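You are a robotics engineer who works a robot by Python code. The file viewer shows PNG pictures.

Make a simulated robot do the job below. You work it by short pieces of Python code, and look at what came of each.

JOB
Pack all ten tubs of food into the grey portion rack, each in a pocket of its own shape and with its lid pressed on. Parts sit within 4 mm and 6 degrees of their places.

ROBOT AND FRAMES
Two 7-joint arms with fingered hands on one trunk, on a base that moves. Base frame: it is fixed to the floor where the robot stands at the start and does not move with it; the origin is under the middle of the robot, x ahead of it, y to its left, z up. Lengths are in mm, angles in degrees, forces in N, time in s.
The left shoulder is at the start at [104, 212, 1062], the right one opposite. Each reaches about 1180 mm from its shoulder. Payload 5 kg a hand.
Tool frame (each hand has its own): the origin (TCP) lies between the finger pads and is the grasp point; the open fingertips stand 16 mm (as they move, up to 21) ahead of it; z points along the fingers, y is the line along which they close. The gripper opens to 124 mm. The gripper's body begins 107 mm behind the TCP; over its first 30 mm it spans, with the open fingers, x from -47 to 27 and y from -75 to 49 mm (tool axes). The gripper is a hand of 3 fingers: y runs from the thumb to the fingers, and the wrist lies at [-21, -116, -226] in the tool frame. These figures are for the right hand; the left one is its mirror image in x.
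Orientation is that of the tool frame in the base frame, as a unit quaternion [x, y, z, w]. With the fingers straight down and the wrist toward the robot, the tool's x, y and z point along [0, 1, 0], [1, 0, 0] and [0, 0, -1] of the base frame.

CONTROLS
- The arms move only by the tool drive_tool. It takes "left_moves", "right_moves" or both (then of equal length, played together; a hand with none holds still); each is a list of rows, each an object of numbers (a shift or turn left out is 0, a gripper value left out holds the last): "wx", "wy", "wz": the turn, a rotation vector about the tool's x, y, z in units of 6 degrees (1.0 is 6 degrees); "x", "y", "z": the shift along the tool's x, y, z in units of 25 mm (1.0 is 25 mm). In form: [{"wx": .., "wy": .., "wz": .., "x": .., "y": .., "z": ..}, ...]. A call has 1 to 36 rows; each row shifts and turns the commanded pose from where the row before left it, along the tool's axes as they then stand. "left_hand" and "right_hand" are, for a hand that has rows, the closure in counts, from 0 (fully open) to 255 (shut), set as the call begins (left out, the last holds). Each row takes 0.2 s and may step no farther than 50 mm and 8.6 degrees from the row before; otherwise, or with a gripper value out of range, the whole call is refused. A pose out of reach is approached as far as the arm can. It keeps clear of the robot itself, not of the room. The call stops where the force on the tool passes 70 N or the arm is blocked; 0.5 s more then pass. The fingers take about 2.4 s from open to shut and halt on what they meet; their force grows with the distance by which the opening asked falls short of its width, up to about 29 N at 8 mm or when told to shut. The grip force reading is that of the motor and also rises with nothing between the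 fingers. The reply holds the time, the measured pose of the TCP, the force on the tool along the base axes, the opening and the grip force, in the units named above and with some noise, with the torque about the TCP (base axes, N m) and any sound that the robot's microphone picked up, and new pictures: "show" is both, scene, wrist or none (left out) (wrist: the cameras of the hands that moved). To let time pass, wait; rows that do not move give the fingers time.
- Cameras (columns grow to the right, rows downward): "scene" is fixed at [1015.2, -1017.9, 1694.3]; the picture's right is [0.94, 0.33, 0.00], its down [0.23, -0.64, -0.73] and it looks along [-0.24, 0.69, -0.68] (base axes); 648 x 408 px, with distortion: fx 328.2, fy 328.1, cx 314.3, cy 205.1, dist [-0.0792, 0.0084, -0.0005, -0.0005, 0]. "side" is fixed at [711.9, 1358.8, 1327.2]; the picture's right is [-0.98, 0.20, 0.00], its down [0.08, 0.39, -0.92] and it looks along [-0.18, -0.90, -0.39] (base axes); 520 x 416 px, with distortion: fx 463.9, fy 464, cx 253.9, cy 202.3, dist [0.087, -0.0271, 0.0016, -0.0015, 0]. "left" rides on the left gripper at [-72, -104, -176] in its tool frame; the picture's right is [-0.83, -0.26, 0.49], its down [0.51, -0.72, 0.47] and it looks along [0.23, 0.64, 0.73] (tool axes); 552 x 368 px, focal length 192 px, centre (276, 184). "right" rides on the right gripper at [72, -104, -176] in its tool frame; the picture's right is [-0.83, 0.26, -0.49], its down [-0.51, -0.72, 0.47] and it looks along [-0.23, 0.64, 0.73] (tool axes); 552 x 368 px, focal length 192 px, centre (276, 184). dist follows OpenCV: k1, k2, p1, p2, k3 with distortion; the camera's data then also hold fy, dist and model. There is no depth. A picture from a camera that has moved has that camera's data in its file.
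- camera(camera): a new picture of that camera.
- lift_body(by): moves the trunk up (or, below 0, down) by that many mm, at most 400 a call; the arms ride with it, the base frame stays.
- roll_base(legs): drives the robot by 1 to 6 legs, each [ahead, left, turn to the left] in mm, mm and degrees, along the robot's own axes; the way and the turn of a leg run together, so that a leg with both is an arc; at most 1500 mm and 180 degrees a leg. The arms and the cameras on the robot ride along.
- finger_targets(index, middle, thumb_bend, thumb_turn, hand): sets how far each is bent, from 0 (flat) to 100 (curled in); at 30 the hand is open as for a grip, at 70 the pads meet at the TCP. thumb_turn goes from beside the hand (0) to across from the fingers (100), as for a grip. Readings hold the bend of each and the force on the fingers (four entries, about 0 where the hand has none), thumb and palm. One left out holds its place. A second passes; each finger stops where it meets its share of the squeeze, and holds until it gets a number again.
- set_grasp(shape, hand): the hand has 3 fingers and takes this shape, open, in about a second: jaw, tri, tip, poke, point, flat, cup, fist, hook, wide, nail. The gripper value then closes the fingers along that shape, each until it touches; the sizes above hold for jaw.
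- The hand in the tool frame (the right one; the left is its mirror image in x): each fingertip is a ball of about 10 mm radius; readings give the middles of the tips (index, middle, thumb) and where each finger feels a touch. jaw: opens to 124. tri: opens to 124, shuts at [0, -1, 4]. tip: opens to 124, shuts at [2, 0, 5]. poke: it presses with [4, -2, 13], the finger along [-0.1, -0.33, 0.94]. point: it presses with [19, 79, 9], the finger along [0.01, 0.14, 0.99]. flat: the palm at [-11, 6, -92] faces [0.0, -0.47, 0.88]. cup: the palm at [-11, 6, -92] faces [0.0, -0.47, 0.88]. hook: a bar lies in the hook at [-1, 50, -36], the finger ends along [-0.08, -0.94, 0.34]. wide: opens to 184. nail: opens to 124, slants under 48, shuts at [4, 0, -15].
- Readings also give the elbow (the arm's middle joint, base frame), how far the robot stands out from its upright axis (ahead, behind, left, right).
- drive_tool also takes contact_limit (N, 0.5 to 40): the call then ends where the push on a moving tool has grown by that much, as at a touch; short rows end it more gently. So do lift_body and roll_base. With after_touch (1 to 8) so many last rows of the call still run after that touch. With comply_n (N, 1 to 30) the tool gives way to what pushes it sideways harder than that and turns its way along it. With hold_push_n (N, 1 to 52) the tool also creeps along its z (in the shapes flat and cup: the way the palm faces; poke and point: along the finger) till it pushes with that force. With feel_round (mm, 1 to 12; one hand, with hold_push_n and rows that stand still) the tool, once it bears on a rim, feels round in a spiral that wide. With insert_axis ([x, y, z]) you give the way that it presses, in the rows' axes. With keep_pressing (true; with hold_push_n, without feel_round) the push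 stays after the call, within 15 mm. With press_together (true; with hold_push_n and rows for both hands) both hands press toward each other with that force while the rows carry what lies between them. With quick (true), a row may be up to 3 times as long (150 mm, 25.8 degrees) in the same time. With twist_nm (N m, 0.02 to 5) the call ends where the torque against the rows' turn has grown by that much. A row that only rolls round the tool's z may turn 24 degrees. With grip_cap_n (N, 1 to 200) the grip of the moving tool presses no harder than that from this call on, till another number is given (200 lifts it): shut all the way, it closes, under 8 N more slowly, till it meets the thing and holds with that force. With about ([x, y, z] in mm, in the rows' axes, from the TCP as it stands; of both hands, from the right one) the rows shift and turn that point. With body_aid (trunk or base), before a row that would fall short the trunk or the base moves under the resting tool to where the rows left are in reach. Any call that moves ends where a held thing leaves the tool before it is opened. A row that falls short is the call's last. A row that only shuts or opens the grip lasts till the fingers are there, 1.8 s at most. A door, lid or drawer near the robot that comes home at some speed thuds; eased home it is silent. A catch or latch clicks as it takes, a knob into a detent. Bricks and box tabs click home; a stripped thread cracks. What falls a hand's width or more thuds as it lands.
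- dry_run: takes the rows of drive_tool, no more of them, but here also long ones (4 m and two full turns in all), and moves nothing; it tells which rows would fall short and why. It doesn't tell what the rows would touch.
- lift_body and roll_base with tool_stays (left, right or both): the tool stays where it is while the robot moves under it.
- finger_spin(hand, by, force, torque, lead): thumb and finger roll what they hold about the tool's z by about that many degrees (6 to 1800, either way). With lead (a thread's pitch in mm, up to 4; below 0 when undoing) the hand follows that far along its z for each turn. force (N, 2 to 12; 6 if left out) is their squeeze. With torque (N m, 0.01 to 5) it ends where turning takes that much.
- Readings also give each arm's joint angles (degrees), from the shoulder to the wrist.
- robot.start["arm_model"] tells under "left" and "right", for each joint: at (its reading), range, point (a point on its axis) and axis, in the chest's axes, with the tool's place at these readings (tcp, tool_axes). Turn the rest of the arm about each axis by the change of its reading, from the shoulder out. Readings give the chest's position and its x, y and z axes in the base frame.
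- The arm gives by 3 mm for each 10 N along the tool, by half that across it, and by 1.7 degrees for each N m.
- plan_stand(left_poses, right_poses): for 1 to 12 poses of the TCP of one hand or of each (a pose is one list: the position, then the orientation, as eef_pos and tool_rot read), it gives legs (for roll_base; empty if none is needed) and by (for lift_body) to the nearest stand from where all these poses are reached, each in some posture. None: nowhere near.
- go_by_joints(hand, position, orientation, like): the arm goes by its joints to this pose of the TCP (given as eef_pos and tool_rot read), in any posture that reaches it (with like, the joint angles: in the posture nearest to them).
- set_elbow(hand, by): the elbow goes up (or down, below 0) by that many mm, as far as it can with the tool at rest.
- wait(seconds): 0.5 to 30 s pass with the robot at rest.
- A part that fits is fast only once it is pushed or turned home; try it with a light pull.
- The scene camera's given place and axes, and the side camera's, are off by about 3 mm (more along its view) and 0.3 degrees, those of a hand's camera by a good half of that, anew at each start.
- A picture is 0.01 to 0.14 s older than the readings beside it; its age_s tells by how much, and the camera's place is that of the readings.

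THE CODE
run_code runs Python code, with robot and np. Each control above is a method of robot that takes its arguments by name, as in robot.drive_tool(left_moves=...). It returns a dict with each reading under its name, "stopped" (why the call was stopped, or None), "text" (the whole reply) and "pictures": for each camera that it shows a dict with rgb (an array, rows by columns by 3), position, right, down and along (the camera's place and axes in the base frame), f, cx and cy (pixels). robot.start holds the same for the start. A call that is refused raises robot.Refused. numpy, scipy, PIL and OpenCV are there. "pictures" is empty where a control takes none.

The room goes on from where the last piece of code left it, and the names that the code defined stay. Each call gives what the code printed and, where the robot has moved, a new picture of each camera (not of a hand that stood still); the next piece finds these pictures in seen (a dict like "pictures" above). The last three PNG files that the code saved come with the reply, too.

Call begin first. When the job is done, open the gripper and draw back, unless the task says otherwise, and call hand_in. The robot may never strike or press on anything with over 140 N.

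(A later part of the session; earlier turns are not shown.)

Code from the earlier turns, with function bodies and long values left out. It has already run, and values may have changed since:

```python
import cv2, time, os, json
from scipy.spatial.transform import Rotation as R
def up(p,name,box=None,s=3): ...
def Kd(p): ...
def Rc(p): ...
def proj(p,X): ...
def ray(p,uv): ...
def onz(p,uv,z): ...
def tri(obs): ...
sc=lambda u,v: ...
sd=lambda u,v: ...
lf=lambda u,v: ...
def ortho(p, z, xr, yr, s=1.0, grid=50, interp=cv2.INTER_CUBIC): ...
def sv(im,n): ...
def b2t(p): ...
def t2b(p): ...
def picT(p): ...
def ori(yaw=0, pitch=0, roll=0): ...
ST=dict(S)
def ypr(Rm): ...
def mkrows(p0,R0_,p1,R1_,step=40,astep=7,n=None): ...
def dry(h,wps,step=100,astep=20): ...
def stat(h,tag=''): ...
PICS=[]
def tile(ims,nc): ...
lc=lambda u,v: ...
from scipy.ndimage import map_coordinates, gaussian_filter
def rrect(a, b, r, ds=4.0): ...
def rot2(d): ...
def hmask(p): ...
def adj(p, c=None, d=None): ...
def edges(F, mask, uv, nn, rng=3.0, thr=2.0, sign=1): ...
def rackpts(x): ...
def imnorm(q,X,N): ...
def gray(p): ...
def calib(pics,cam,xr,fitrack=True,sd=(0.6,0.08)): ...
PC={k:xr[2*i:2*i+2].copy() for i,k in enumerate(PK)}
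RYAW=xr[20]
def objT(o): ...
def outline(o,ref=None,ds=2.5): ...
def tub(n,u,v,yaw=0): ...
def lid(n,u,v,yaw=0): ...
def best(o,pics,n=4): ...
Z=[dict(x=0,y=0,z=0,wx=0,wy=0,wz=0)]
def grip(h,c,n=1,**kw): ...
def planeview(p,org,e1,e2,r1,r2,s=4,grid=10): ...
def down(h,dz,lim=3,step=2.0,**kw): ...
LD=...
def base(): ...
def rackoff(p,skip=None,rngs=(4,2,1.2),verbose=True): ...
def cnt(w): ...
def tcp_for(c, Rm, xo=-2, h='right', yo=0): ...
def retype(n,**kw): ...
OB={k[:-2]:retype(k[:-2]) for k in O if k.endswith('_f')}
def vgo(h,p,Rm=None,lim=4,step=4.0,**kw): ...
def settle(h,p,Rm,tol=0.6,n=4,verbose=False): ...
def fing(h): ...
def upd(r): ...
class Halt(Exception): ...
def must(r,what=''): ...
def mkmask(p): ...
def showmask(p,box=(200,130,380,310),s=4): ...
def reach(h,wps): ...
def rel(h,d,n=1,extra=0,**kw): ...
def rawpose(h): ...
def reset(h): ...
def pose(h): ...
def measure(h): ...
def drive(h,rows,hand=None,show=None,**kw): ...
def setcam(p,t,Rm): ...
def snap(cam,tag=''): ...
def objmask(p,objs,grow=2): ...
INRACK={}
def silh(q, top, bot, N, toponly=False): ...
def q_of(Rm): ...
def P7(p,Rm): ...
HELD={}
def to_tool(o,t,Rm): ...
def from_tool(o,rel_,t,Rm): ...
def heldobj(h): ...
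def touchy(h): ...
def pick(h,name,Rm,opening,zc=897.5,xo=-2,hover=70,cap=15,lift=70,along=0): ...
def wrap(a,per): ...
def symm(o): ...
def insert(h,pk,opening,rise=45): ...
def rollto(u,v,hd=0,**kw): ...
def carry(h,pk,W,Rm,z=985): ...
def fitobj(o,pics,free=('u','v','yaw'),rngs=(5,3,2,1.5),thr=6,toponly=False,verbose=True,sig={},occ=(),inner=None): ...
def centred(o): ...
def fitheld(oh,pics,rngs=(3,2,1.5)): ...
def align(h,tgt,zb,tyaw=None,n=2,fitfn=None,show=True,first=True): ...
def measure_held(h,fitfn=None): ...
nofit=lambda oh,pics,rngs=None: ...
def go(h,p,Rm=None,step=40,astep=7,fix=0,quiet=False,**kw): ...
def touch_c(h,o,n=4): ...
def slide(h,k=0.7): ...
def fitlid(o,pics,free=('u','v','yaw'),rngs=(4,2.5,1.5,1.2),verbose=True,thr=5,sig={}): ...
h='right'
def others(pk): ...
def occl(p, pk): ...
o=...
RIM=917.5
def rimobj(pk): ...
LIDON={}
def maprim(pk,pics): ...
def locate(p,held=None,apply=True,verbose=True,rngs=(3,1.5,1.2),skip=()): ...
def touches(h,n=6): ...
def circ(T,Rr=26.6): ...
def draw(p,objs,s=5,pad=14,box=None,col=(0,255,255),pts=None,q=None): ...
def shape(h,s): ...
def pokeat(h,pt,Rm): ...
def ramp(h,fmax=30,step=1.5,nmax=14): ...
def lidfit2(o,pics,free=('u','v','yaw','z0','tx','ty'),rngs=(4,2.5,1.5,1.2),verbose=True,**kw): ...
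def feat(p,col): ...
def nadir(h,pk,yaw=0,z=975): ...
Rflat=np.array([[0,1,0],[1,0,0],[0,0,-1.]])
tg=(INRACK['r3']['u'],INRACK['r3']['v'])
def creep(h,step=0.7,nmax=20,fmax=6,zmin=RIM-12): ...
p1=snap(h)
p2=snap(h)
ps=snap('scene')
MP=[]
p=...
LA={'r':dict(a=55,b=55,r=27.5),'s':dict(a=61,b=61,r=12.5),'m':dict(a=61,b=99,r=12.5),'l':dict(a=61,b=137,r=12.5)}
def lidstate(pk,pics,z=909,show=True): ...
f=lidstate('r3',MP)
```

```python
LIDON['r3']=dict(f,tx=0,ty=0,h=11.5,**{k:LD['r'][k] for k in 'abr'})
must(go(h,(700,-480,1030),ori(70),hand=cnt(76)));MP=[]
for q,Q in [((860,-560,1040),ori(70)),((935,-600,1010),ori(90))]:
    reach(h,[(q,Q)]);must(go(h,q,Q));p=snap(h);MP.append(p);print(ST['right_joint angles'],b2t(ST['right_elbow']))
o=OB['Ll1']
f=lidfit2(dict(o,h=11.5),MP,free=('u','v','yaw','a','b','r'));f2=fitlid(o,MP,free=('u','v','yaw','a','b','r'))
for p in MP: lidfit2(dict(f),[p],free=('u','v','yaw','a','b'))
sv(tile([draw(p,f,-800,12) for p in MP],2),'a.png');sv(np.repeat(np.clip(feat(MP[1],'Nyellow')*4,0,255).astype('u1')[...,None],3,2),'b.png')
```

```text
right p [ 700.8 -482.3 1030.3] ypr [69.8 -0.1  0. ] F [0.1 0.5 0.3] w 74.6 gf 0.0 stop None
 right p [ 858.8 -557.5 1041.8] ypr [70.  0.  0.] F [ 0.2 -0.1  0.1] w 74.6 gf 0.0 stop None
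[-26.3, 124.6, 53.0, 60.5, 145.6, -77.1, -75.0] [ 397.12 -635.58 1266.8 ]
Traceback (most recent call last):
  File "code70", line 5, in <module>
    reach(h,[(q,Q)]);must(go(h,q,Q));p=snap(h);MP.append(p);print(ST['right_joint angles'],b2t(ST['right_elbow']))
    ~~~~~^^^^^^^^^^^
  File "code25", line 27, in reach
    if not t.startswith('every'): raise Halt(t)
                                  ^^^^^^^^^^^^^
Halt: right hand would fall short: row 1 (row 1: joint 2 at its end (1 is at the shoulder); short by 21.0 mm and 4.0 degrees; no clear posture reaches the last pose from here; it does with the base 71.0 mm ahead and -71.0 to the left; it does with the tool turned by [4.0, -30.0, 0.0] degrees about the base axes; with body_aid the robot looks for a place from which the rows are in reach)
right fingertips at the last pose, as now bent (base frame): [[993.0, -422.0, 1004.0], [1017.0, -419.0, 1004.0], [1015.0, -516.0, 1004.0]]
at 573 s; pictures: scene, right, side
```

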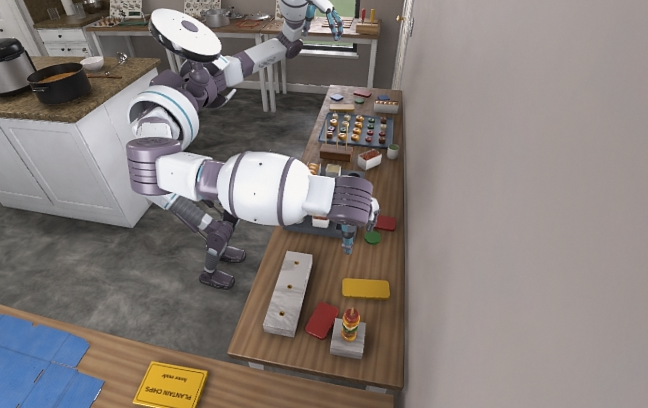

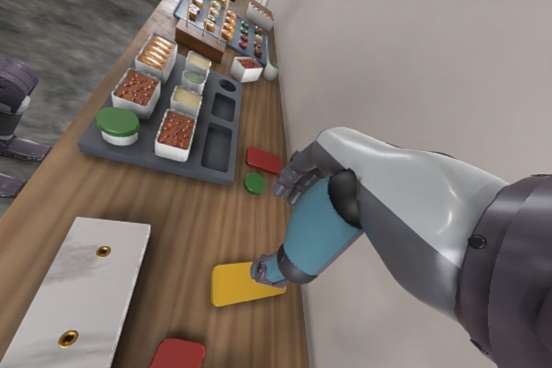

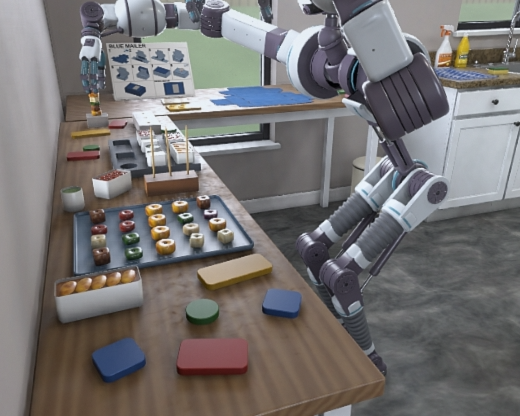

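```python
must(go(h,(770,-420,1060),ori(60)));rollto(100,-200);MP=[]
for q,Q in [((850,-640,1060),ori(55)),((935,-640,1070),ori(90)),((905,-597,990),ori(97))]:
    reach(h,[(q,Q)]);must(go(h,q,Q));p=snap(h);MP.append(p);print(ST['right_joint angles'],b2t(ST['right_elbow']))
o=OB['Ll1']
f=lidfit2(dict(o,h=11.5),MP,free=('u','v','yaw','a','b','r'));f2=fitlid(o,MP,free=('u','v','yaw','a','b','r'))
for p in MP: lidfit2(dict(f),[p],free=('u','v','yaw','a','b'))
sv(tile([draw(p,f,-560,12) for p in MP],3),'a.png');sv(np.repeat(np.clip(feat(MP[1],'Nyellow')*4,0,255).astype('u1')[...,None],3,2),'b.png')
print(dry(h,[((903,-597,876),ori(97))])['text'])
```

```text
right p [ 770.7 -418.7 1058.1] ypr [60.  0.  0.] F [ 0.1  0.3 -0.8] w 74.5 gf 0.1 stop None
base [ 103.37 -199.58    0.5 ] stop None
 right p [ 848.9 -638.  1062.8] ypr [55.1 -0.  -0.1] F [-0.2 -0.3  0.2] w 74.5 gf 0.0 stop None
[-10.8, 114.5, 46.6, 88.6, 132.6, -61.9, -45.4] [ 366.05 -837.33 1281.3 ]
 right p [ 935.6 -640.5 1070.6] ypr [90.  -0.1 -0.1] F [-0.6 -0.2 -0.3] w 74.5 gf 0.0 stop None
[-31.7, 132.4, 61.3, 53.9, 146.1, -89.8, -86.7] [ 511.49 -743.8  1270.  ]
 right p [ 901.9 -596.5  988.6] ypr [97.   0.   0.1] F [ 0.  -0.5  0.2] w 74.5 gf 0.0 stop None
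[-34.6, 128.8, 60.8, 67.3, 144.2, -83.0, -89.0] [ 499.02 -766.31 1244.1 ]
  fit Ll1 {'u': 904.5, 'v': -595.8, 'yaw': 97.5, 'a': 60.6, 'b': 136.0, 'r': 13.8} n 344 med px 0.25
  fit Ll1 {'u': 904.3, 'v': -597.5, 'yaw': 97.6, 'a': 61.3, 'b': 135.9, 'r': 12.6} n 383 med px 0.18
  fit Ll1 {'u': 903.6, 'v': -597.4, 'yaw': 97.0, 'a': 63.1, 'b': 135.3} n 146 med px 0.15
  fit Ll1 {'u': 906.3, 'v': -596.5, 'yaw': 97.3, 'a': 58.2, 'b': 137.4} n 129 med px 0.10
  fit Ll1 {'u': 905.0, 'v': -595.8, 'yaw': 97.5, 'a': 61.0, 'b': 136.0} n 104 med px 0.14
every row is in reach
right fingertips at the last pose, as now bent (base frame): [[958.0, -427.0, 871.0], [981.0, -420.0, 871.0], [991.0, -518.0, 872.0]]
at 581 s; pictures: scene, right, left, side, a.png, b.png
```

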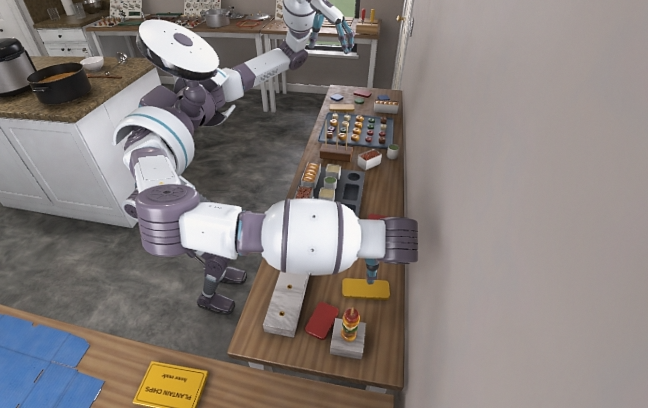

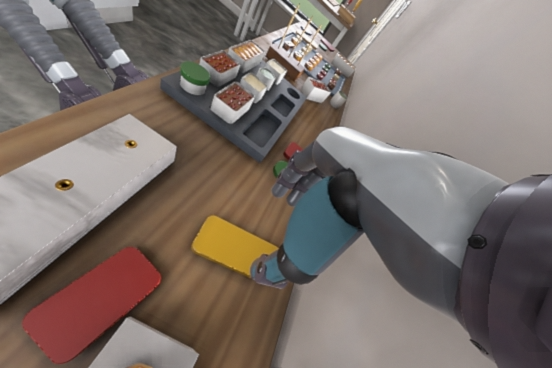

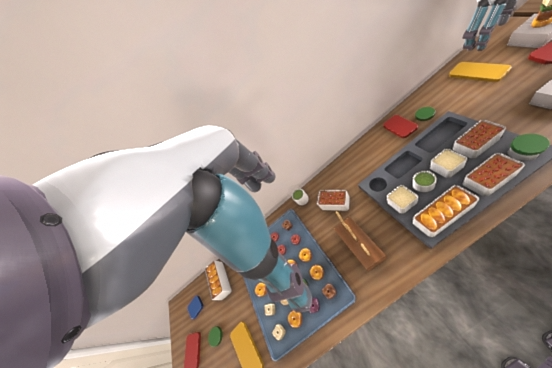

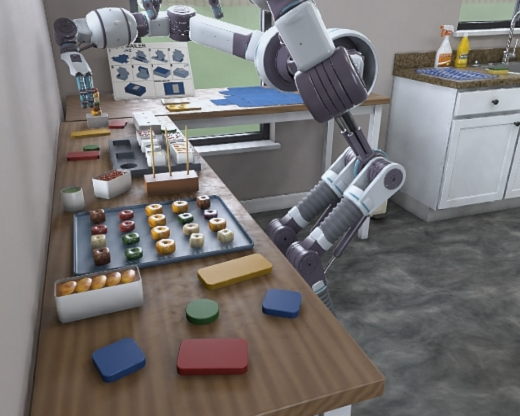

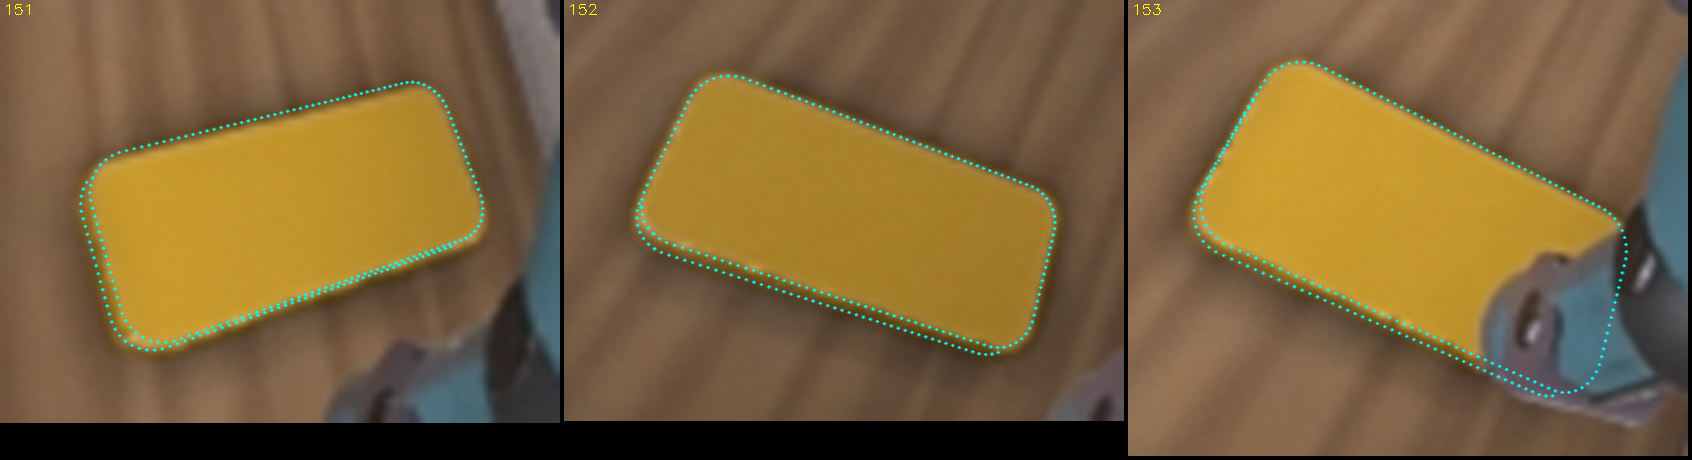

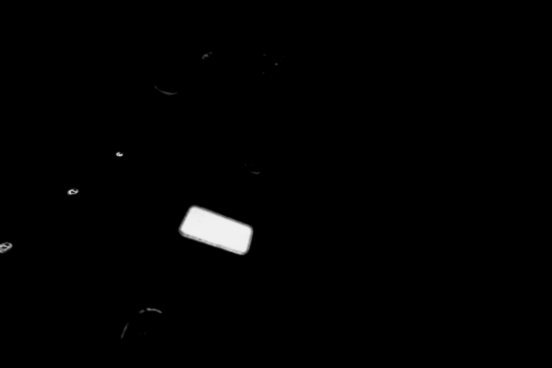

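```python
def pick_lid(h,name,Rm,opening,xo=-3,cap=10,lift=100,hover=60):
    o=OB[name];tg=lambda o:tcp_for((o['u'],o['v'],872),Rm,xo,h,-1.5)
    g=tg(o);reach(h,[(g+[0,0,hover],Rm),(g+[0,0,-2],Rm)])
    must(go(h,g+[0,0,hover],Rm,hand=cnt(opening),quiet=True));grip(h,cnt(opening),1)
    p1=snap(h);o1=fitlid(o,[p1]);d=np.hypot(o1['u']-o['u'],o1['v']-o['v'])
    if d>4 or o1['n']<20 or o1['med']>0.6: sv(draw(p1,o,-700,40),'a.png');raise Halt('not where expected')
    o=o1;g=tg(o)
    must(vgo(h,g+[0,0,17],Rm,step=6),'descent');r=vgo(h,g+[0,0,-5],Rm,lim=3,step=1.2);stat(h);fing(h)
    zt=pose(h)[0][2]
    if not r['stopped'] or zt>879.5: raise Halt('touch height')
    p2=snap(h);o2=fitlid(dict(o,z0=zt-16),[p2],rngs=(3,2,1.5));d=np.hypot(o2['u']-o['u'],o2['v']-o['v'])
    if d>4 or o2['n']<12 or o2['med']>0.6: sv(draw(p2,o,-700,40),'a.png');raise Halt('not where expected (low)')
    grip(h,255,1,grip_cap_n=cap);drive(h,Z*3);fing(h);ty=touchy(h);print('  touch centre,width',ty)
    if ty is None or ty[1]<44: raise Halt('no grip')
    t,Rt=pose(h);Rr,tr=to_tool(o2,t,Rt);tr[1]=ty[0] if not o.get('round') else ty[0]+1;tr[2]=16.0
    HELD[h]=dict(o=o2,rel=(Rr,tr),name=name);OB.pop(name)
    must(go(h,t+[0,0,16],Rm,step=4,quiet=True));must(go(h,t+[0,0,lift],Rm,step=20));fing(h)
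    p3=snap(h);sv(tile([draw(p1,o,-560,25),draw(p2,o2,-560,25),draw(p3,heldobj(h),-560,25)],3),'a.png')
OB['Ll1']=dict(o,u=904.4,v=-597,yaw=97.4,h=11.7)
pick_lid(h,'Ll1',ori(97.4),76)
```

```text
fit Ll1 {'u': 903.3, 'v': -596.3, 'yaw': 97.4} n 65 med px 0.06
 right p [ 900.2 -594.4  876.3] ypr [97.4  0.   0.1] F [ 0.1 -0.6  1.7] w 74.5 gf 0.0 stop stopped in row 19 (right hand): the force on the tool changed by as much as was asked; the commanded pose now lies on the row's line, as far along as the tool got
  tips [[9.0, 47.2, 4.9], [-15.7, 47.7, 5.5], [0.1, -49.4, 4.3]] ff [0.0, 0.8, 0.0, 0.0, 0.0, 0.0] touch [None, [-10.9, 46.9, 16.2], None]
  fit Ll1 {'u': 903.4, 'v': -595.4, 'yaw': 96.8} n 71 med px 0.27
  tips [[9.4, 35.9, 5.2], [-14.8, 36.2, 5.4], [0.0, -41.1, 4.0]] ff [6.4, 3.0, 0.0, 0.0, 9.2, 0.0] touch [[9.1, 29.5, 4.8], [-15.0, 28.7, 4.4], [0.0, -32.6, 2.9]]
  touch centre,width (np.float64(-1.75), np.float64(61.7))
 right p [ 900.3 -594.7  976.6] ypr [97.4 -0.  -0.1] F [ 1.   0.4 -0.3] w 54.3 gf 10.7 stop None
  tips [[8.6, 34.9, 5.7], [-14.8, 36.2, 5.4], [0.0, -41.1, 4.0]] ff [6.1, 3.0, 0.0, 0.0, 9.2, 0.0] touch [[8.8, 28.4, 4.3], [-15.9, 28.3, 4.8], [0.0, -31.4, 3.4]]
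at 594 s; pictures: scene, right, side, a.png
```

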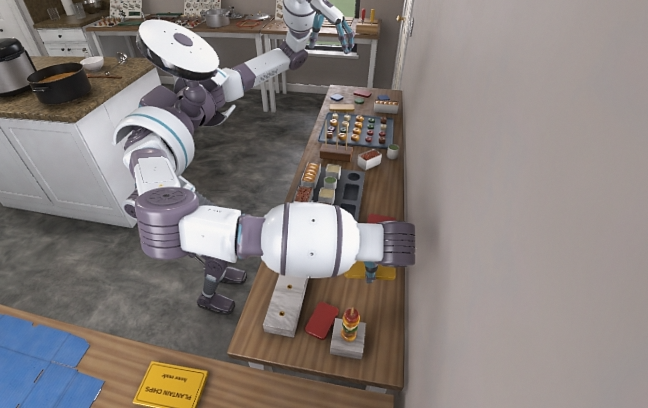

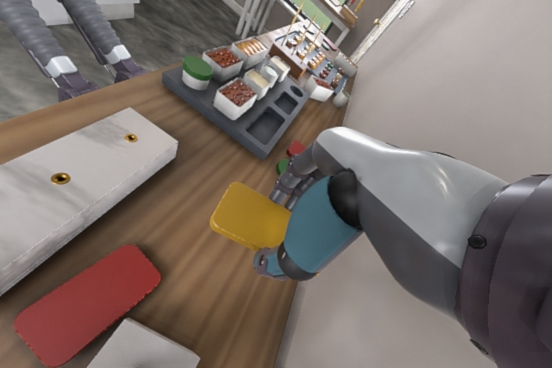

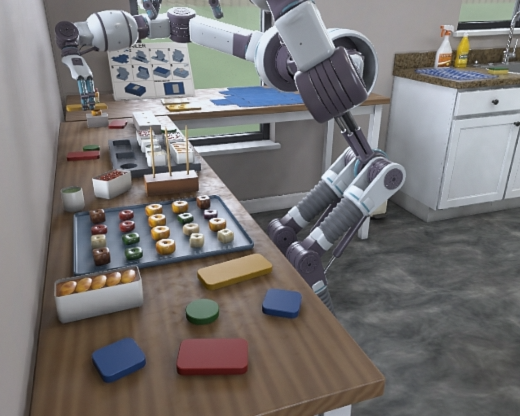

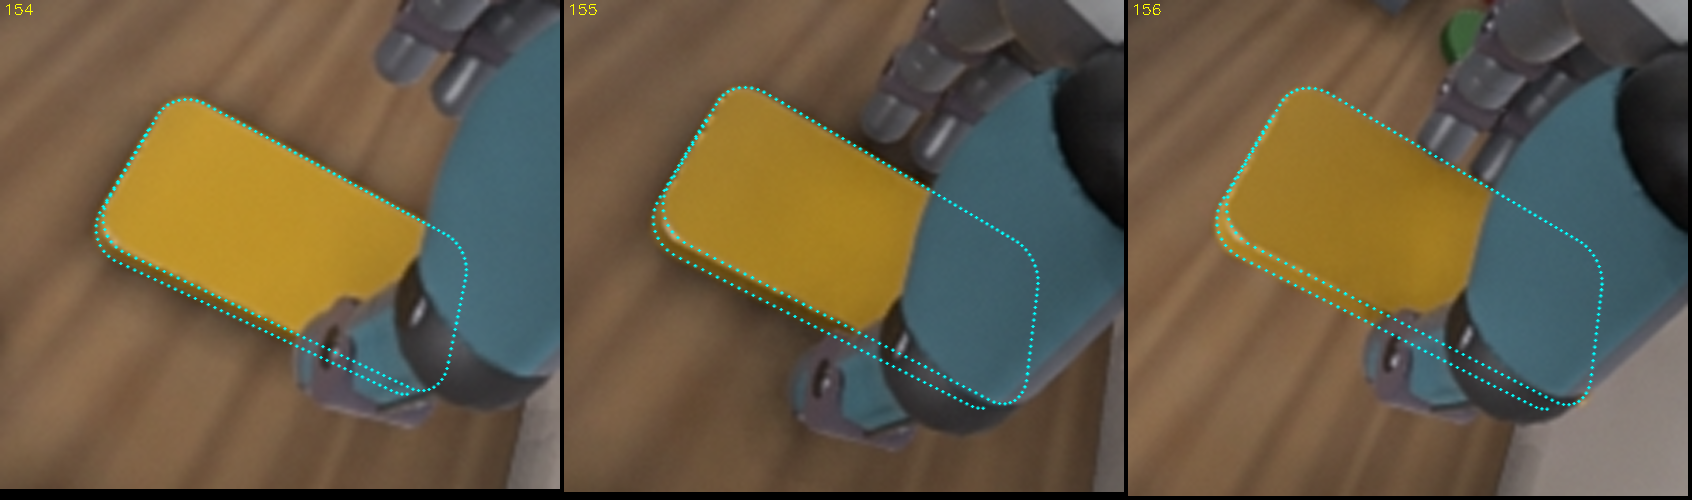

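```python
must(go(h,(850,-520,1030),ori(70)));must(go(h,(760,-430,1030),ori(20)));rollto(35,-30)
def survey(h,pk,poses):
    MP=[]
    for q,Q in poses:
        reach(h,[(q,Q)]);must(go(h,q,Q,quiet=True));p=snap(h);locate(p,held=heldobj(h) if h in HELD else None,skip=(pk,));MP.append(p)
    return MP
def maskheld(p,h):
    pp=dict(p);pp['mask']=p['mask']|objmask(p,[from_tool(HELD[h]['o'],HELD[h]['rel'],*p['tool'])],2);return pp
def inhand(h,pics,free=('u','v','yaw'),dims=None,verbose=True,**kw):
    out=[]
    for p in pics:
        oh=from_tool(HELD[h]['o'],HELD[h]['rel'],*p['tool']);oh.update(dims or LA[HELD[h]['name'][1]])
        f=lidfit2(oh,[p],free=free,rngs=(3,2,1.5),verbose=False,**kw);Rr,tr=to_tool(f,*p['tool']);yw=np.degrees(np.arctan2(-Rr[0,0],Rr[1,0]));out.append([*tr,wrap(yw,90)])
        if verbose: print('  pic',p['id'],np.round(out[-1],2),'n',f['n'],'med %.2f'%f['med'],{k:round(f[k],1) for k in free if k in('a','b','tx','ty')})
    return np.array(out)
MP=survey(h,'l2',[((770,-300,975),ori(0)),nadir(h,'l2',0),((700,-240,975),ori(0))])
for p in MP: maprim('l2',[maskheld(p,h)])
maprim('l2',[maskheld(p,h) for p in MP])
print(HELD[h]['rel'],touches(h))
A=inhand(h,MP+[PICS[156]]);A=inhand(h,MP,free=('u','v','yaw','a'))
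sv(tile([draw(p,from_tool(HELD[h]['o'],HELD[h]['rel'],*p['tool']),-560,12) for p in MP],3),'a.png')
```

```text
right p [ 850.9 -520.1 1030.8] ypr [69.8 -0.1 -0.2] F [-1.3 -0.2 -1.1] w 54.5 gf 10.0 stop None
 right p [ 761.4 -427.7 1029.3] ypr [20.   0.   0.2] F [ 0.6  0.1 -1.1] w 54.4 gf 10.1 stop None
base [ 35.29 -32.69  -0.3 ] stop None
  locate d [ 0.17  0.07 -0.43 -0.01  0.05  0.02] n [125, 57, 185] med 0.11
  locate d [ 0.1   0.4   0.16  0.11 -0.01  0.17] n [69, 114, 146] med 0.11
  locate d [ 0.51 -1.1  -0.9   0.09  0.16 -0.08] n [117, 78, 148] med 0.11
l2 off [-0.8 -0.   0.5] n 52 med 0.17
l2 off [-0.5  0.   0.3] n 146 med 0.19
l2 off [-0.9 -0.2  0.4] n 98 med 0.09
l2 off [-0.7 -0.1  0.4] n 296 med 0.22
(array([[-0.01,  1.  ,  0.  ],
       [ 1.  ,  0.01, -0.  ],
       [-0.  ,  0.  , -1.  ]]), array([-3.07, -1.75, 16.  ])) [[  7.8   28.     4.65]
 [-14.85  28.05   5.05]
 [  0.15 -32.     4.75]]
  pic 157 [-5.71 -0.31 16.01 -1.33] n 51 med 0.16 {}
  pic 158 [-5.28 -2.66 15.99 -1.04] n 39 med 0.17 {}
  pic 159 [-5.59 -0.47 15.99 -0.71] n 56 med 0.20 {}
  pic 156 [-4.75 -1.2  16.   -0.3 ] n 61 med 0.24 {}
  pic 157 [-5.63 -1.16 16.01 -1.57] n 57 med 0.13 {'a': 58.9}
  pic 158 [-5.16 -1.56 15.99 -0.89] n 46 med 0.18 {'a': 58.4}
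  pic 159 [-5.45 -1.28 15.99 -0.91] n 59 med 0.18 {'a': 58.9}
at 607 s; pictures: scene, right, left, side, a.png
```

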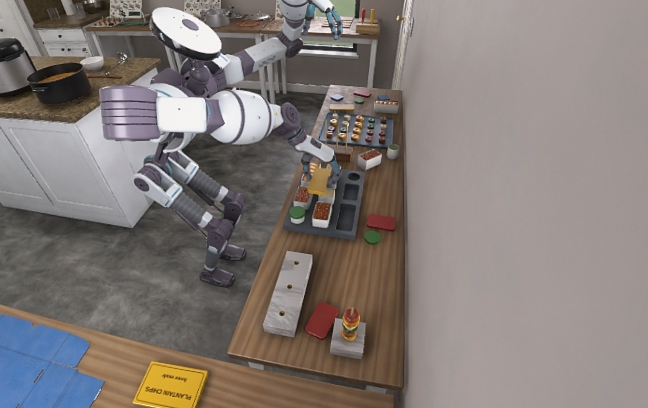

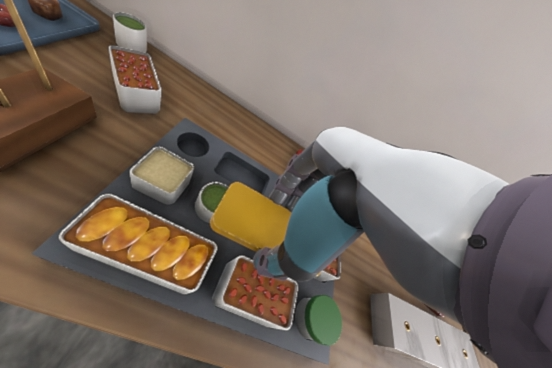

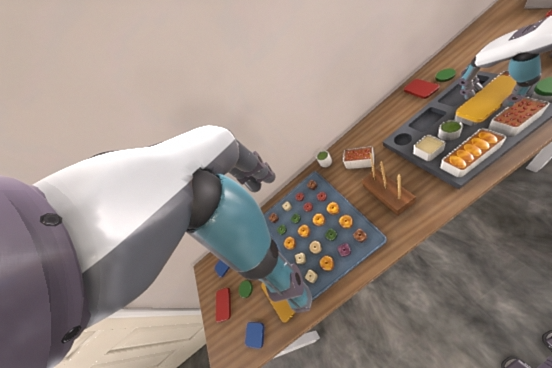

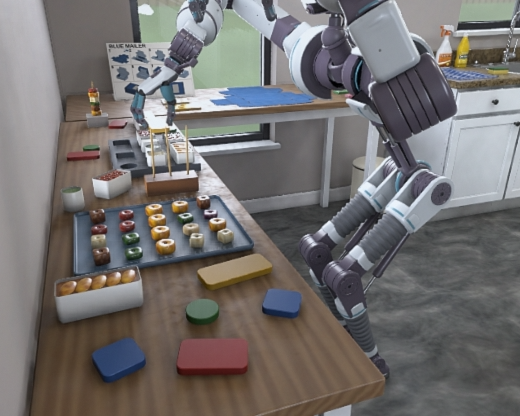

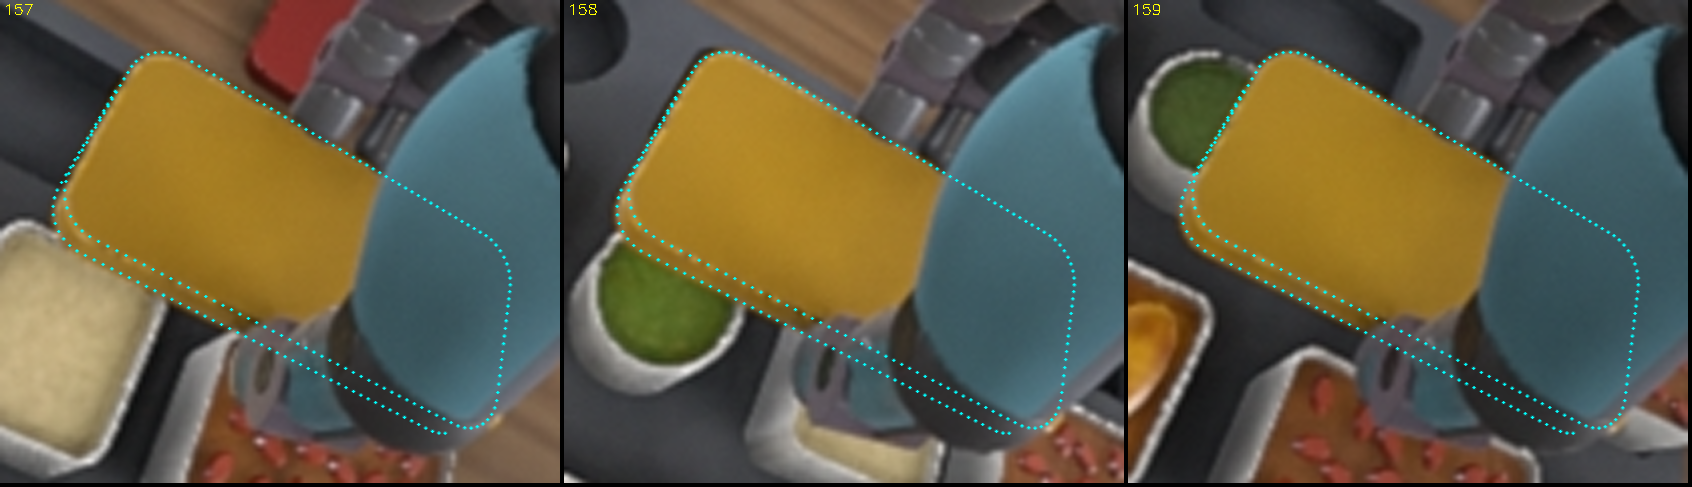

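```python
_feat3=feat
GAM=2.2
def feat(p,col):
    if col[0]=='L':
        key='K%.1f'%GAM+col
        if key not in p:
            im=(p['rgb'].astype(float)/255)**GAM*255;r,g,b=im[...,0],im[...,1],im[...,2]
            F={'Lw':b*0.8,'Lgreen':(g-0.6*r-0.4*b)*3,'Lred':(r-g*0.6-b*0.4)*1.6,'Lyellow':((r+g)/2-b)*1.2,'Lblue':(b-r*0.7-g*.3)*2}[col]
            p[key]=gaussian_filter(F,0.5)
        return p[key]
    return _feat3(p,col)
LT={'r':dict(a=53.4,b=53.4,r=26.7),'s':dict(a=60,b=60,r=12),'m':dict(a=60,b=98,r=12),'l':dict(a=60,b=136,r=12)}
def lidfit3(o,pics,free=('u','v','yaw'),rngs=(3,2,1.5,1.2),verbose=True,**kw):
    f=fitobj(dict(o,col='L'+o['col']),pics,free=free,rngs=rngs,verbose=verbose,thr=4,**kw);f['col']=o['col'];return f
oy=dict(HELD[h]['o'],u=904.4,v=-597,yaw=97.4,z0=860.3,h=12,tx=0,ty=0,**LT['l'])
for GAM in (1.0,2.2):
    print('gamma',GAM)
    for i in (151,152,153,154): fitlid(dict(oy,col='Lyellow'),[PICS[i]],free=('u','v','yaw','a','b','r'),thr=4)
    for pk in('s2','m2','l2'):
        f=fitobj(dict(rimobj(pk),col='Lw'),PICS[103:108],free=('u','v','yaw','a','b','z0'),toponly=True,inner=False,rngs=(2,1.5,1.2))
    for p in MP+[PICS[156]]:
        oh=from_tool(HELD[h]['o'],HELD[h]['rel'],*p['tool']);oh.update(LT['l'],h=12)
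        f=lidfit3(oh,[p],free=('u','v','yaw','a'),verbose=False);Rr,tr=to_tool(f,*p['tool']);print('   in hand',np.round(tr,2),'yaw %.2f'%wrap(np.degrees(np.arctan2(-Rr[0,0],Rr[1,0])),90),'a %.1f'%f['a'],f['n'],round(f['med'],2))
```

```text
gamma 1.0
  fit Ll1 {'u': 902.8, 'v': -598.2, 'yaw': 97.2, 'a': 60.3, 'b': 138.0, 'r': 14.3} n 154 med px 0.08
  fit Ll1 {'u': 904.5, 'v': -597.0, 'yaw': 97.6, 'a': 61.9, 'b': 136.7, 'r': 12.8} n 154 med px 0.08
  fit Ll1 {'u': 904.5, 'v': -597.4, 'yaw': 97.6, 'a': 61.5, 'b': 136.0, 'r': 12.2} n 106 med px 0.07
  fit Ll1 {'u': 903.4, 'v': -597.4, 'yaw': 97.7, 'a': 62.7, 'b': 136.0, 'r': 11.4} n 93 med px 0.11
  fit sA {'u': 728.0, 'v': -253.7, 'yaw': -0.2, 'a': 55.2, 'b': 55.5, 'z0': 892.0} n 261 med px 0.12
  fit mA {'u': 726.8, 'v': -349.9, 'yaw': -0.2, 'a': 55.1, 'b': 93.8, 'z0': 892.6} n 256 med px 0.10
  fit lA {'u': 645.2, 'v': -139.4, 'yaw': 0.2, 'a': 55.5, 'b': 130.8, 'z0': 893.0} n 271 med px 0.15
   in hand [-3.82 -2.15 16.  ] yaw -0.18 a 59.9 62 0.12
   in hand [-3.37 -1.98 16.  ] yaw -0.06 a 60.4 63 0.07
   in hand [-3.72 -1.81 16.  ] yaw -0.22 a 60.6 63 0.05
   in hand [-3.08 -1.92 16.  ] yaw -0.06 a 59.8 62 0.07
gamma 2.2
  fit Ll1 {'u': 903.6, 'v': -598.0, 'yaw': 97.1, 'a': 59.6, 'b': 135.7, 'r': 11.7} n 150 med px 0.06
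  fit Ll1 {'u': 904.4, 'v': -596.4, 'yaw': 97.5, 'a': 60.0, 'b': 136.2, 'r': 11.5} n 152 med px 0.05
  fit Ll1 {'u': 904.5, 'v': -596.8, 'yaw': 97.5, 'a': 59.9, 'b': 136.0, 'r': 11.7} n 107 med px 0.07
  fit Ll1 {'u': 903.3, 'v': -596.2, 'yaw': 97.4, 'a': 60.1, 'b': 136.0, 'r': 11.6} n 92 med px 0.06
  fit sA {'u': 728.0, 'v': -253.7, 'yaw': -0.2, 'a': 55.0, 'b': 55.1, 'z0': 892.0} n 262 med px 0.13
  fit mA {'u': 726.7, 'v': -350.0, 'yaw': -0.2, 'a': 54.9, 'b': 93.4, 'z0': 892.6} n 251 med px 0.10
  fit lA {'u': 645.2, 'v': -139.4, 'yaw': 0.2, 'a': 55.2, 'b': 130.6, 'z0': 892.7} n 262 med px 0.15
   in hand [-4.04 -1.79 16.  ] yaw -0.70 a 60.2 54 0.09
   in hand [-3.6  -1.92 16.  ] yaw 0.10 a 60.6 63 0.07
   in hand [-3.6  -1.98 16.  ] yaw -0.03 a 60.2 62 0.07
   in hand [-2.98 -1.73 16.  ] yaw -0.12 a 60.3 63 0.06
at 607 s; pictures: none, as the robot has not moved
```

```python
GAM=2.2
LT={'r':dict(a=53.4,b=53.4,r=26.7),'s':dict(a=60,b=60,r=11.6),'m':dict(a=60,b=98,r=11.6),'l':dict(a=60,b=136,r=11.6)}
def inhand(h,pics,free=('u','v','yaw'),apply=True,usetouch=True):
    out=[];o=HELD[h]['o'];o.update(LT[HELD[h]['name'][1]],h=12)
    for p in pics:
        oh=from_tool(o,HELD[h]['rel'],*p['tool'])
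        f=lidfit3(oh,[p],free=free,verbose=False);Rr,tr=to_tool(f,*p['tool']);yw=np.degrees(np.arctan2(-Rr[0,0],Rr[1,0]));out.append([*tr,yw])
        print('  in hand, pic',p['id'],np.round(out[-1],2),'n',f['n'],'med %.2f'%f['med'])
    m=np.median(out,0);T=touches(h,5);print('  touches',None if T is None else np.round(T,1).tolist())
    if T is not None and usetouch:
        if o.get('round'): y=circ(T,26.7)[0][1]
        else: y=((T[0,1]+T[1,1])/2+T[2,1])/2+np.tan(np.radians(wrap(m[3],90)))*(m[0]+2)
        print('  y vision %.2f touch %.2f'%(m[1],y));m[1]=(m[1]+y)/2
    if apply:
        Rr=HELD[h]['rel'][0];yw=np.degrees(np.arctan2(-Rr[0,0],Rr[1,0]))
        HELD[h]['rel']=(R.from_euler('z',m[3]-yw,degrees=True).as_matrix()@Rr,m[:3].copy())
    return m
HELD[h]['rel']=(Rflat.copy(),HELD[h]['rel'][1])
print(inhand(h,MP[1:]))
def hover_lid(h,pk,off=(0,0,0),dz=5,n=3):
    o=INRACK[pk];align(h,(o['u']+off[0],o['v']+off[1]),RIM+dz,tyaw=o['yaw']+off[2],fitfn=nofit,show=False,n=n)
def lower_lid(h,lim=2.5):
    t=pose(h)[0];r=vgo(h,t+[0,0,-(heldobj(h)['z0']-904)],lim=lim,step=0.8)
    z=heldobj(h)['z0'];print('  lid bottom %.1f'%z,'stop',bool(r['stopped']),'F',np.round(b2t(ST[h+'_contact_force']),1),'T',np.round(b2t(ST[h+'_torque']),2),ST.get(h+'_touch'));return z
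t,Rm=pose(h);reach(h,[((648,-136,960),ori(0)),((648,-136,920),ori(0))])
must(go(h,(648,-136,960),ori(0)));hover_lid(h,'l2');p1=PICS[-1]
z=lower_lid(h);p2=snap(h)
sv(tile([draw(p,[from_tool(HELD[h]['o'],HELD[h]['rel'],*p['tool']),rimobj('l2')],-800,10,col=c) for c in((0,255,255),None) for p in(p1,p2)],2),'a.png')
```

```text
in hand, pic 158 [-3.59 -2.17 16.    0.24] n 62 med 0.10
  in hand, pic 159 [-3.62 -2.1  16.   -0.  ] n 63 med 0.09
  touches [[8.2, 28.4, 5.2], [-14.8, 27.7, 5.5], [-0.2, -31.9, 4.9]]
  y vision -2.14 touch -1.93
[-3.6  -2.03 16.    0.12]
 right p [ 649.6 -134.1  959.3] ypr [ 0.1  0.  -0.1] F [ 0.3  0.5 -0.9] w 54.4 gf 10.4 stop None
  locate d [ 0.16  0.37 -1.23  0.01  0.11 -0.06] n [35, 76, 98] med 0.10
  in hand [-3.6 -2.   6.8] touch [-2.2 60.3] err [ 0.   0.2 -0.1]
  locate d [-0.23  0.49 -0.25  0.12 -0.21 -0.08] n [34, 76, 99] med 0.08
  in hand [-3.6 -2.   6.8] touch [-2.5 60. ] err [-0.2  0.2 -0.1]
  locate d [ 0.43  0.44 -0.61  0.    0.05 -0.02] n [35, 76, 102] med 0.10
  in hand [-3.6 -2.   6.8] touch [-1.9 60.2] err [ 0.5  0.1 -0.1]
  >> heard: snap
  lid bottom 909.1 stop True F [ 1.2 -0.6  1.6] T [ 0.02 -0.03  0.  ] [[8.0, 29.2, 4.8], [-15.3, 29.4, 5.4], [-0.3, -30.9, 4.0]]
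at 618 s; pictures: scene, right, side, a.png
```

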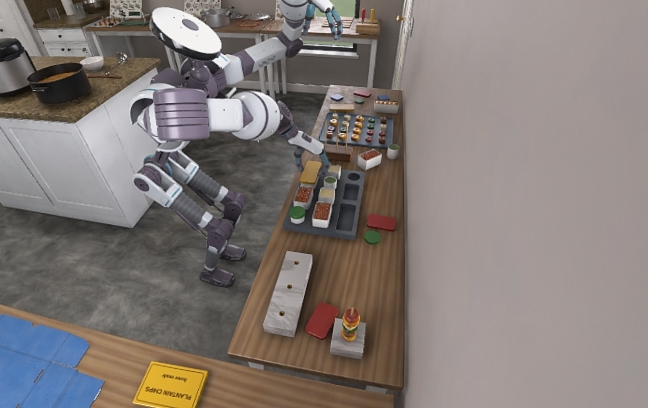

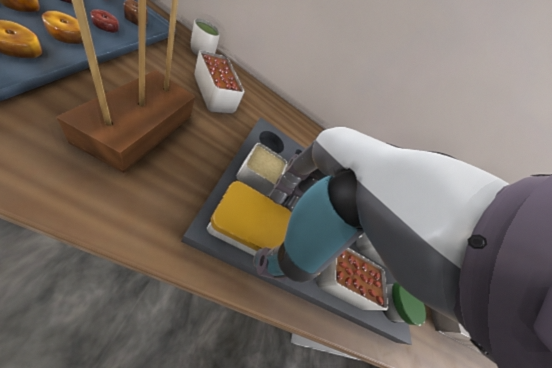

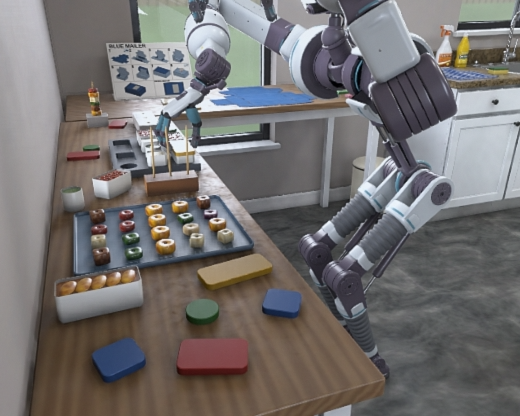

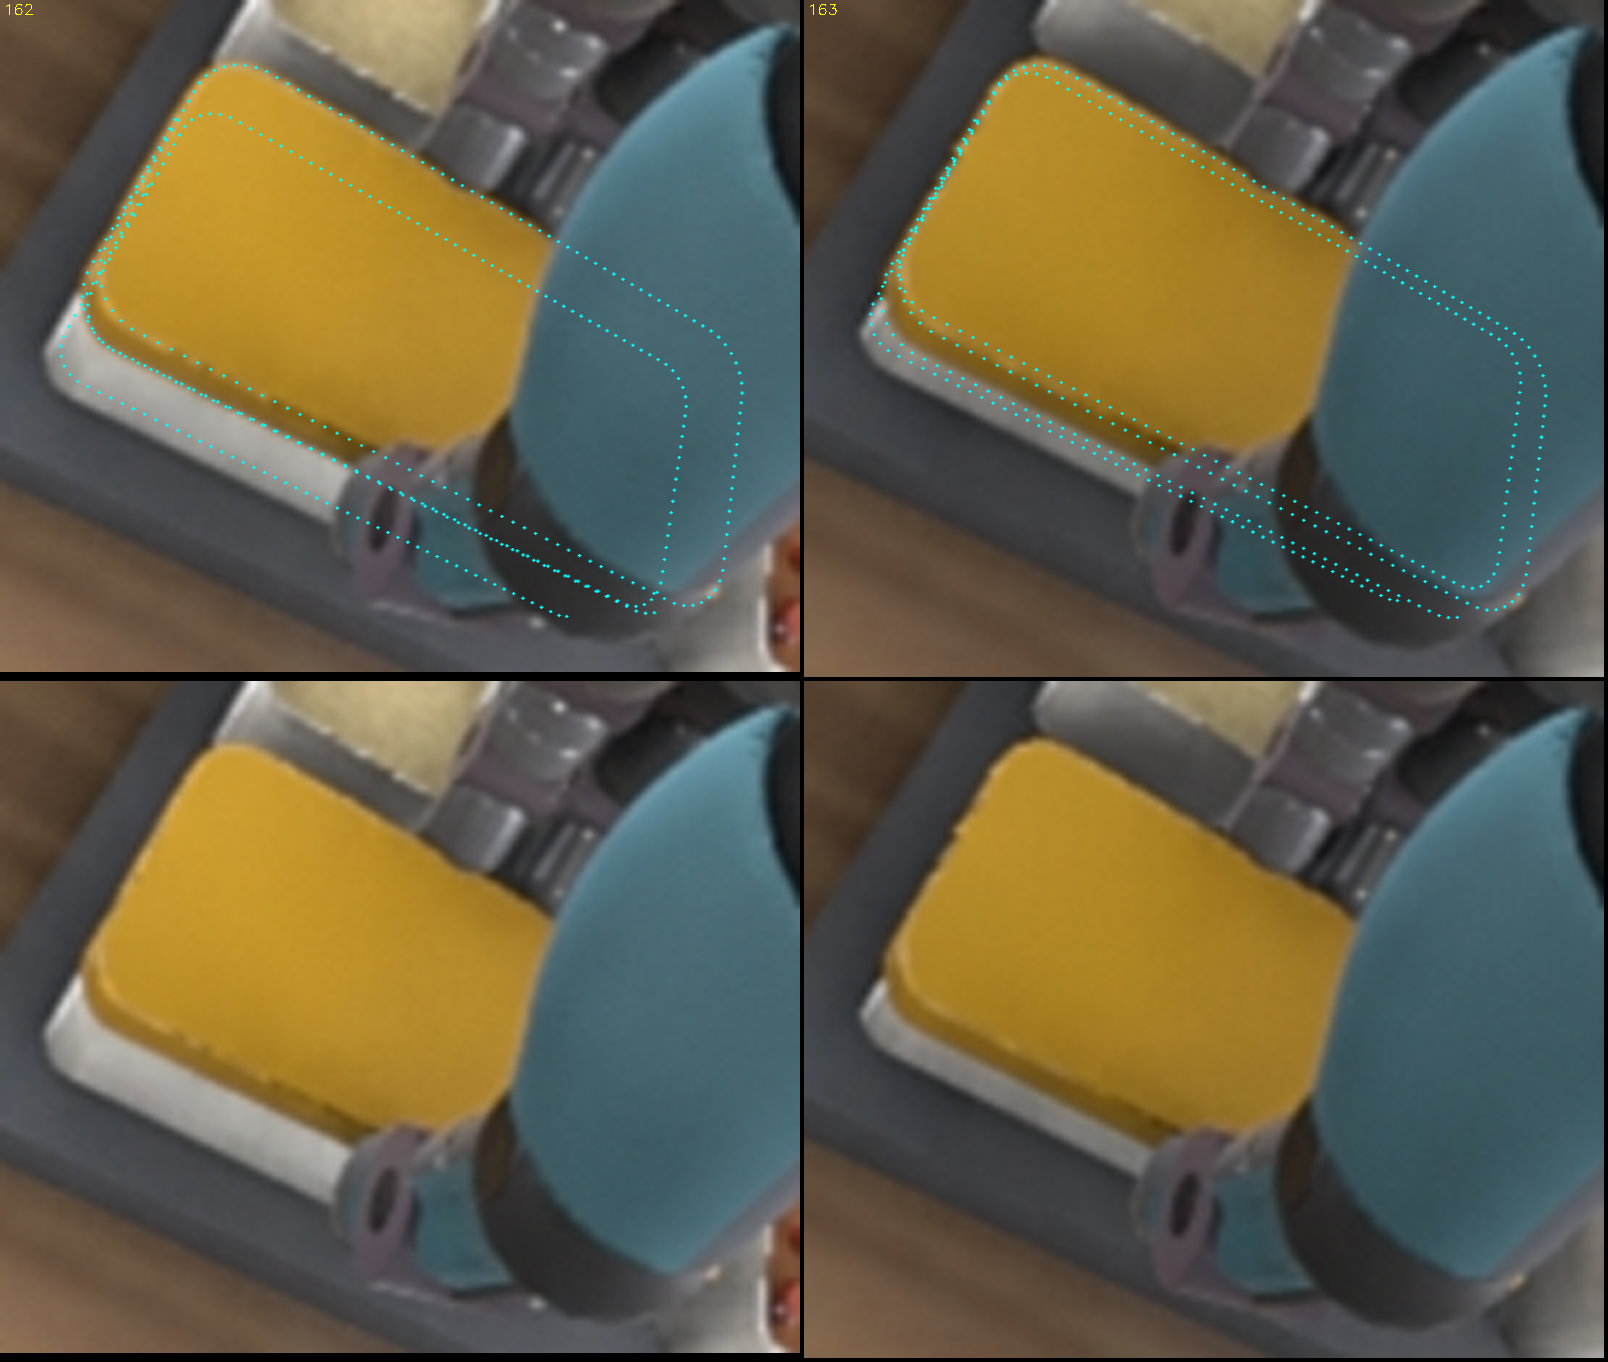

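```python
def finish_lid(h,pk,opening,lim=9):
    r=vgo(h,pose(h)[0]+[0,0,-7],lim=lim,step=0.8);print('  pressed; bottom %.1f'%heldobj(h)['z0'],'stop',bool(r['stopped']),ST.get(h+'_touch'))
    o=heldobj(h);grip(h,cnt(opening),2);fing(h);HELD.pop(h)
    LIDON[pk]=dict(o,u=INRACK[pk]['u'],v=INRACK[pk]['v'],yaw=INRACK[pk]['yaw'],z0=908.6,h=12,tx=0,ty=0)
    must(vgo(h,pose(h)[0]+[0,0,18],lim=5,step=4));must(go(h,pose(h)[0]+[0,0,35],quiet=True))
def lidstate(pk,pics,z=908.6,show=True,store=True):
    o=dict(LD[pk[0]],name=pk,u=INRACK[pk]['u'],v=INRACK[pk]['v'],yaw=INRACK[pk]['yaw'],z0=z,h=12,tx=0,ty=0);o.update(LT[pk[0]])
    f=fitlid(dict(o,col='L'+o['col']),pics,free=('u','v','yaw','z0','tx','ty'),rngs=(3,2,1.5,1.2),verbose=False,thr=4);f['col']=o['col']
    f2=lidfit3(o,pics,free=('u','v','yaw','z0','tx','ty'),verbose=False)
    for nm,g in(('top',f),('sil',f2)): print(pk,nm,'lid bottom z %.1f'%g['z0'],'off pocket',np.round([g['u'],g['v']]-PC[pk],1),'yaw %.1f tilt %.1f %.1f n %d med %.2f'%(g['yaw']-RYAW,g['tx'],g['ty'],g['n'],g['med']))
    if show: sv(tile([draw(p,f,-560,16) for p in pics],len(pics)),'a.png')
    if store:
        g=fitlid(dict(o,col='L'+o['col']),pics,rngs=(2,1.5,1.2),verbose=False,thr=4);g['col']='L'+o['col'];LIDON[pk]=g
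    return f
finish_lid(h,'l2',63)
MP=survey(h,'l2',[((730,-230,985),ori(0)),((660,-260,985),ori(70))]);lidstate('l2',MP);lidstate('r3',MP+PICS[148:150],show=False)
must(go(h,(700,-450,1050),ori(60)));rollto(50,-150)
MP=[]
for q,Q in [((760,-640,1080),ori(60)),((790,-700,1080),ori(76))]:
    reach(h,[(q,Q)]);must(go(h,q,Q));p=snap(h);MP.append(p);print(ST['right_joint angles'],b2t(ST['right_elbow']))
OB['Lm2']=o=fitlid(OB['Lm2'],MP);sv(tile([draw(p,o,-700,40) for p in MP],2),'b.png')
```

```text
pressed; bottom 907.7 stop True [[7.9, 28.5, 4.0], [-16.5, 28.1, 4.9], [-0.6, -31.8, 2.7]]
  tips [[8.6, 40.9, 5.2], [-16.3, 40.7, 5.3], [0.3, -43.3, 3.2]] ff [0.1, 0.0, 0.0, 0.0, 0.0, 0.0] touch None
  locate d [ 1.3   1.06 -1.35 -0.08  0.02  0.18] n [159, 110, 215] med 0.12
  locate d [ 0.04 -0.09 -0.89 -0.    0.15  0.13] n [57, 18, 133] med 0.17
l2 top lid bottom z 908.1 off pocket [-1.2 -1.5] yaw -0.0 tilt 0.5 -1.4 n 287 med 0.14
l2 sil lid bottom z 911.6 off pocket [-1.5 -0.7] yaw 0.1 tilt -4.1 0.6 n 267 med 0.15
r3 top lid bottom z 908.9 off pocket [ 0.2 -0.3] yaw 0.0 tilt 0.9 -1.4 n 196 med 0.17
r3 sil lid bottom z 908.0 off pocket [ 0.7 -0.4] yaw 0.0 tilt 0.1 -1.6 n 191 med 0.22
 right p [ 696.7 -450.1 1053.2] ypr [60.  -0.1  0. ] F [0.3 0.5 0.4] w 62.8 gf 0.0 stop None
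base [  53.49 -148.13   -0.2 ] stop None
 right p [ 761.2 -642.3 1079.4] ypr [60.  0.  0.] F [-0.1  0.  -0.3] w 62.8 gf 0.3 stop None
[-14.8, 108.6, 55.9, 86.0, 130.3, -72.5, -51.4] [ 287.19 -807.35 1245.2 ]
 right p [ 789.3 -700.3 1078.7] ypr [76.1 -0.1 -0.1] F [-0.6  0.6  0.9] w 62.8 gf 0.0 stop None
[-22.1, 115.8, 57.8, 67.3, 139.5, -86.0, -76.6] [ 344.23 -781.45 1258.7 ]
  fit Lm2 {'u': 796.2, 'v': -718.6, 'yaw': -14.7} n 230 med px 0.16
at 637 s; pictures: scene, right, left, side, a.png, b.png
```

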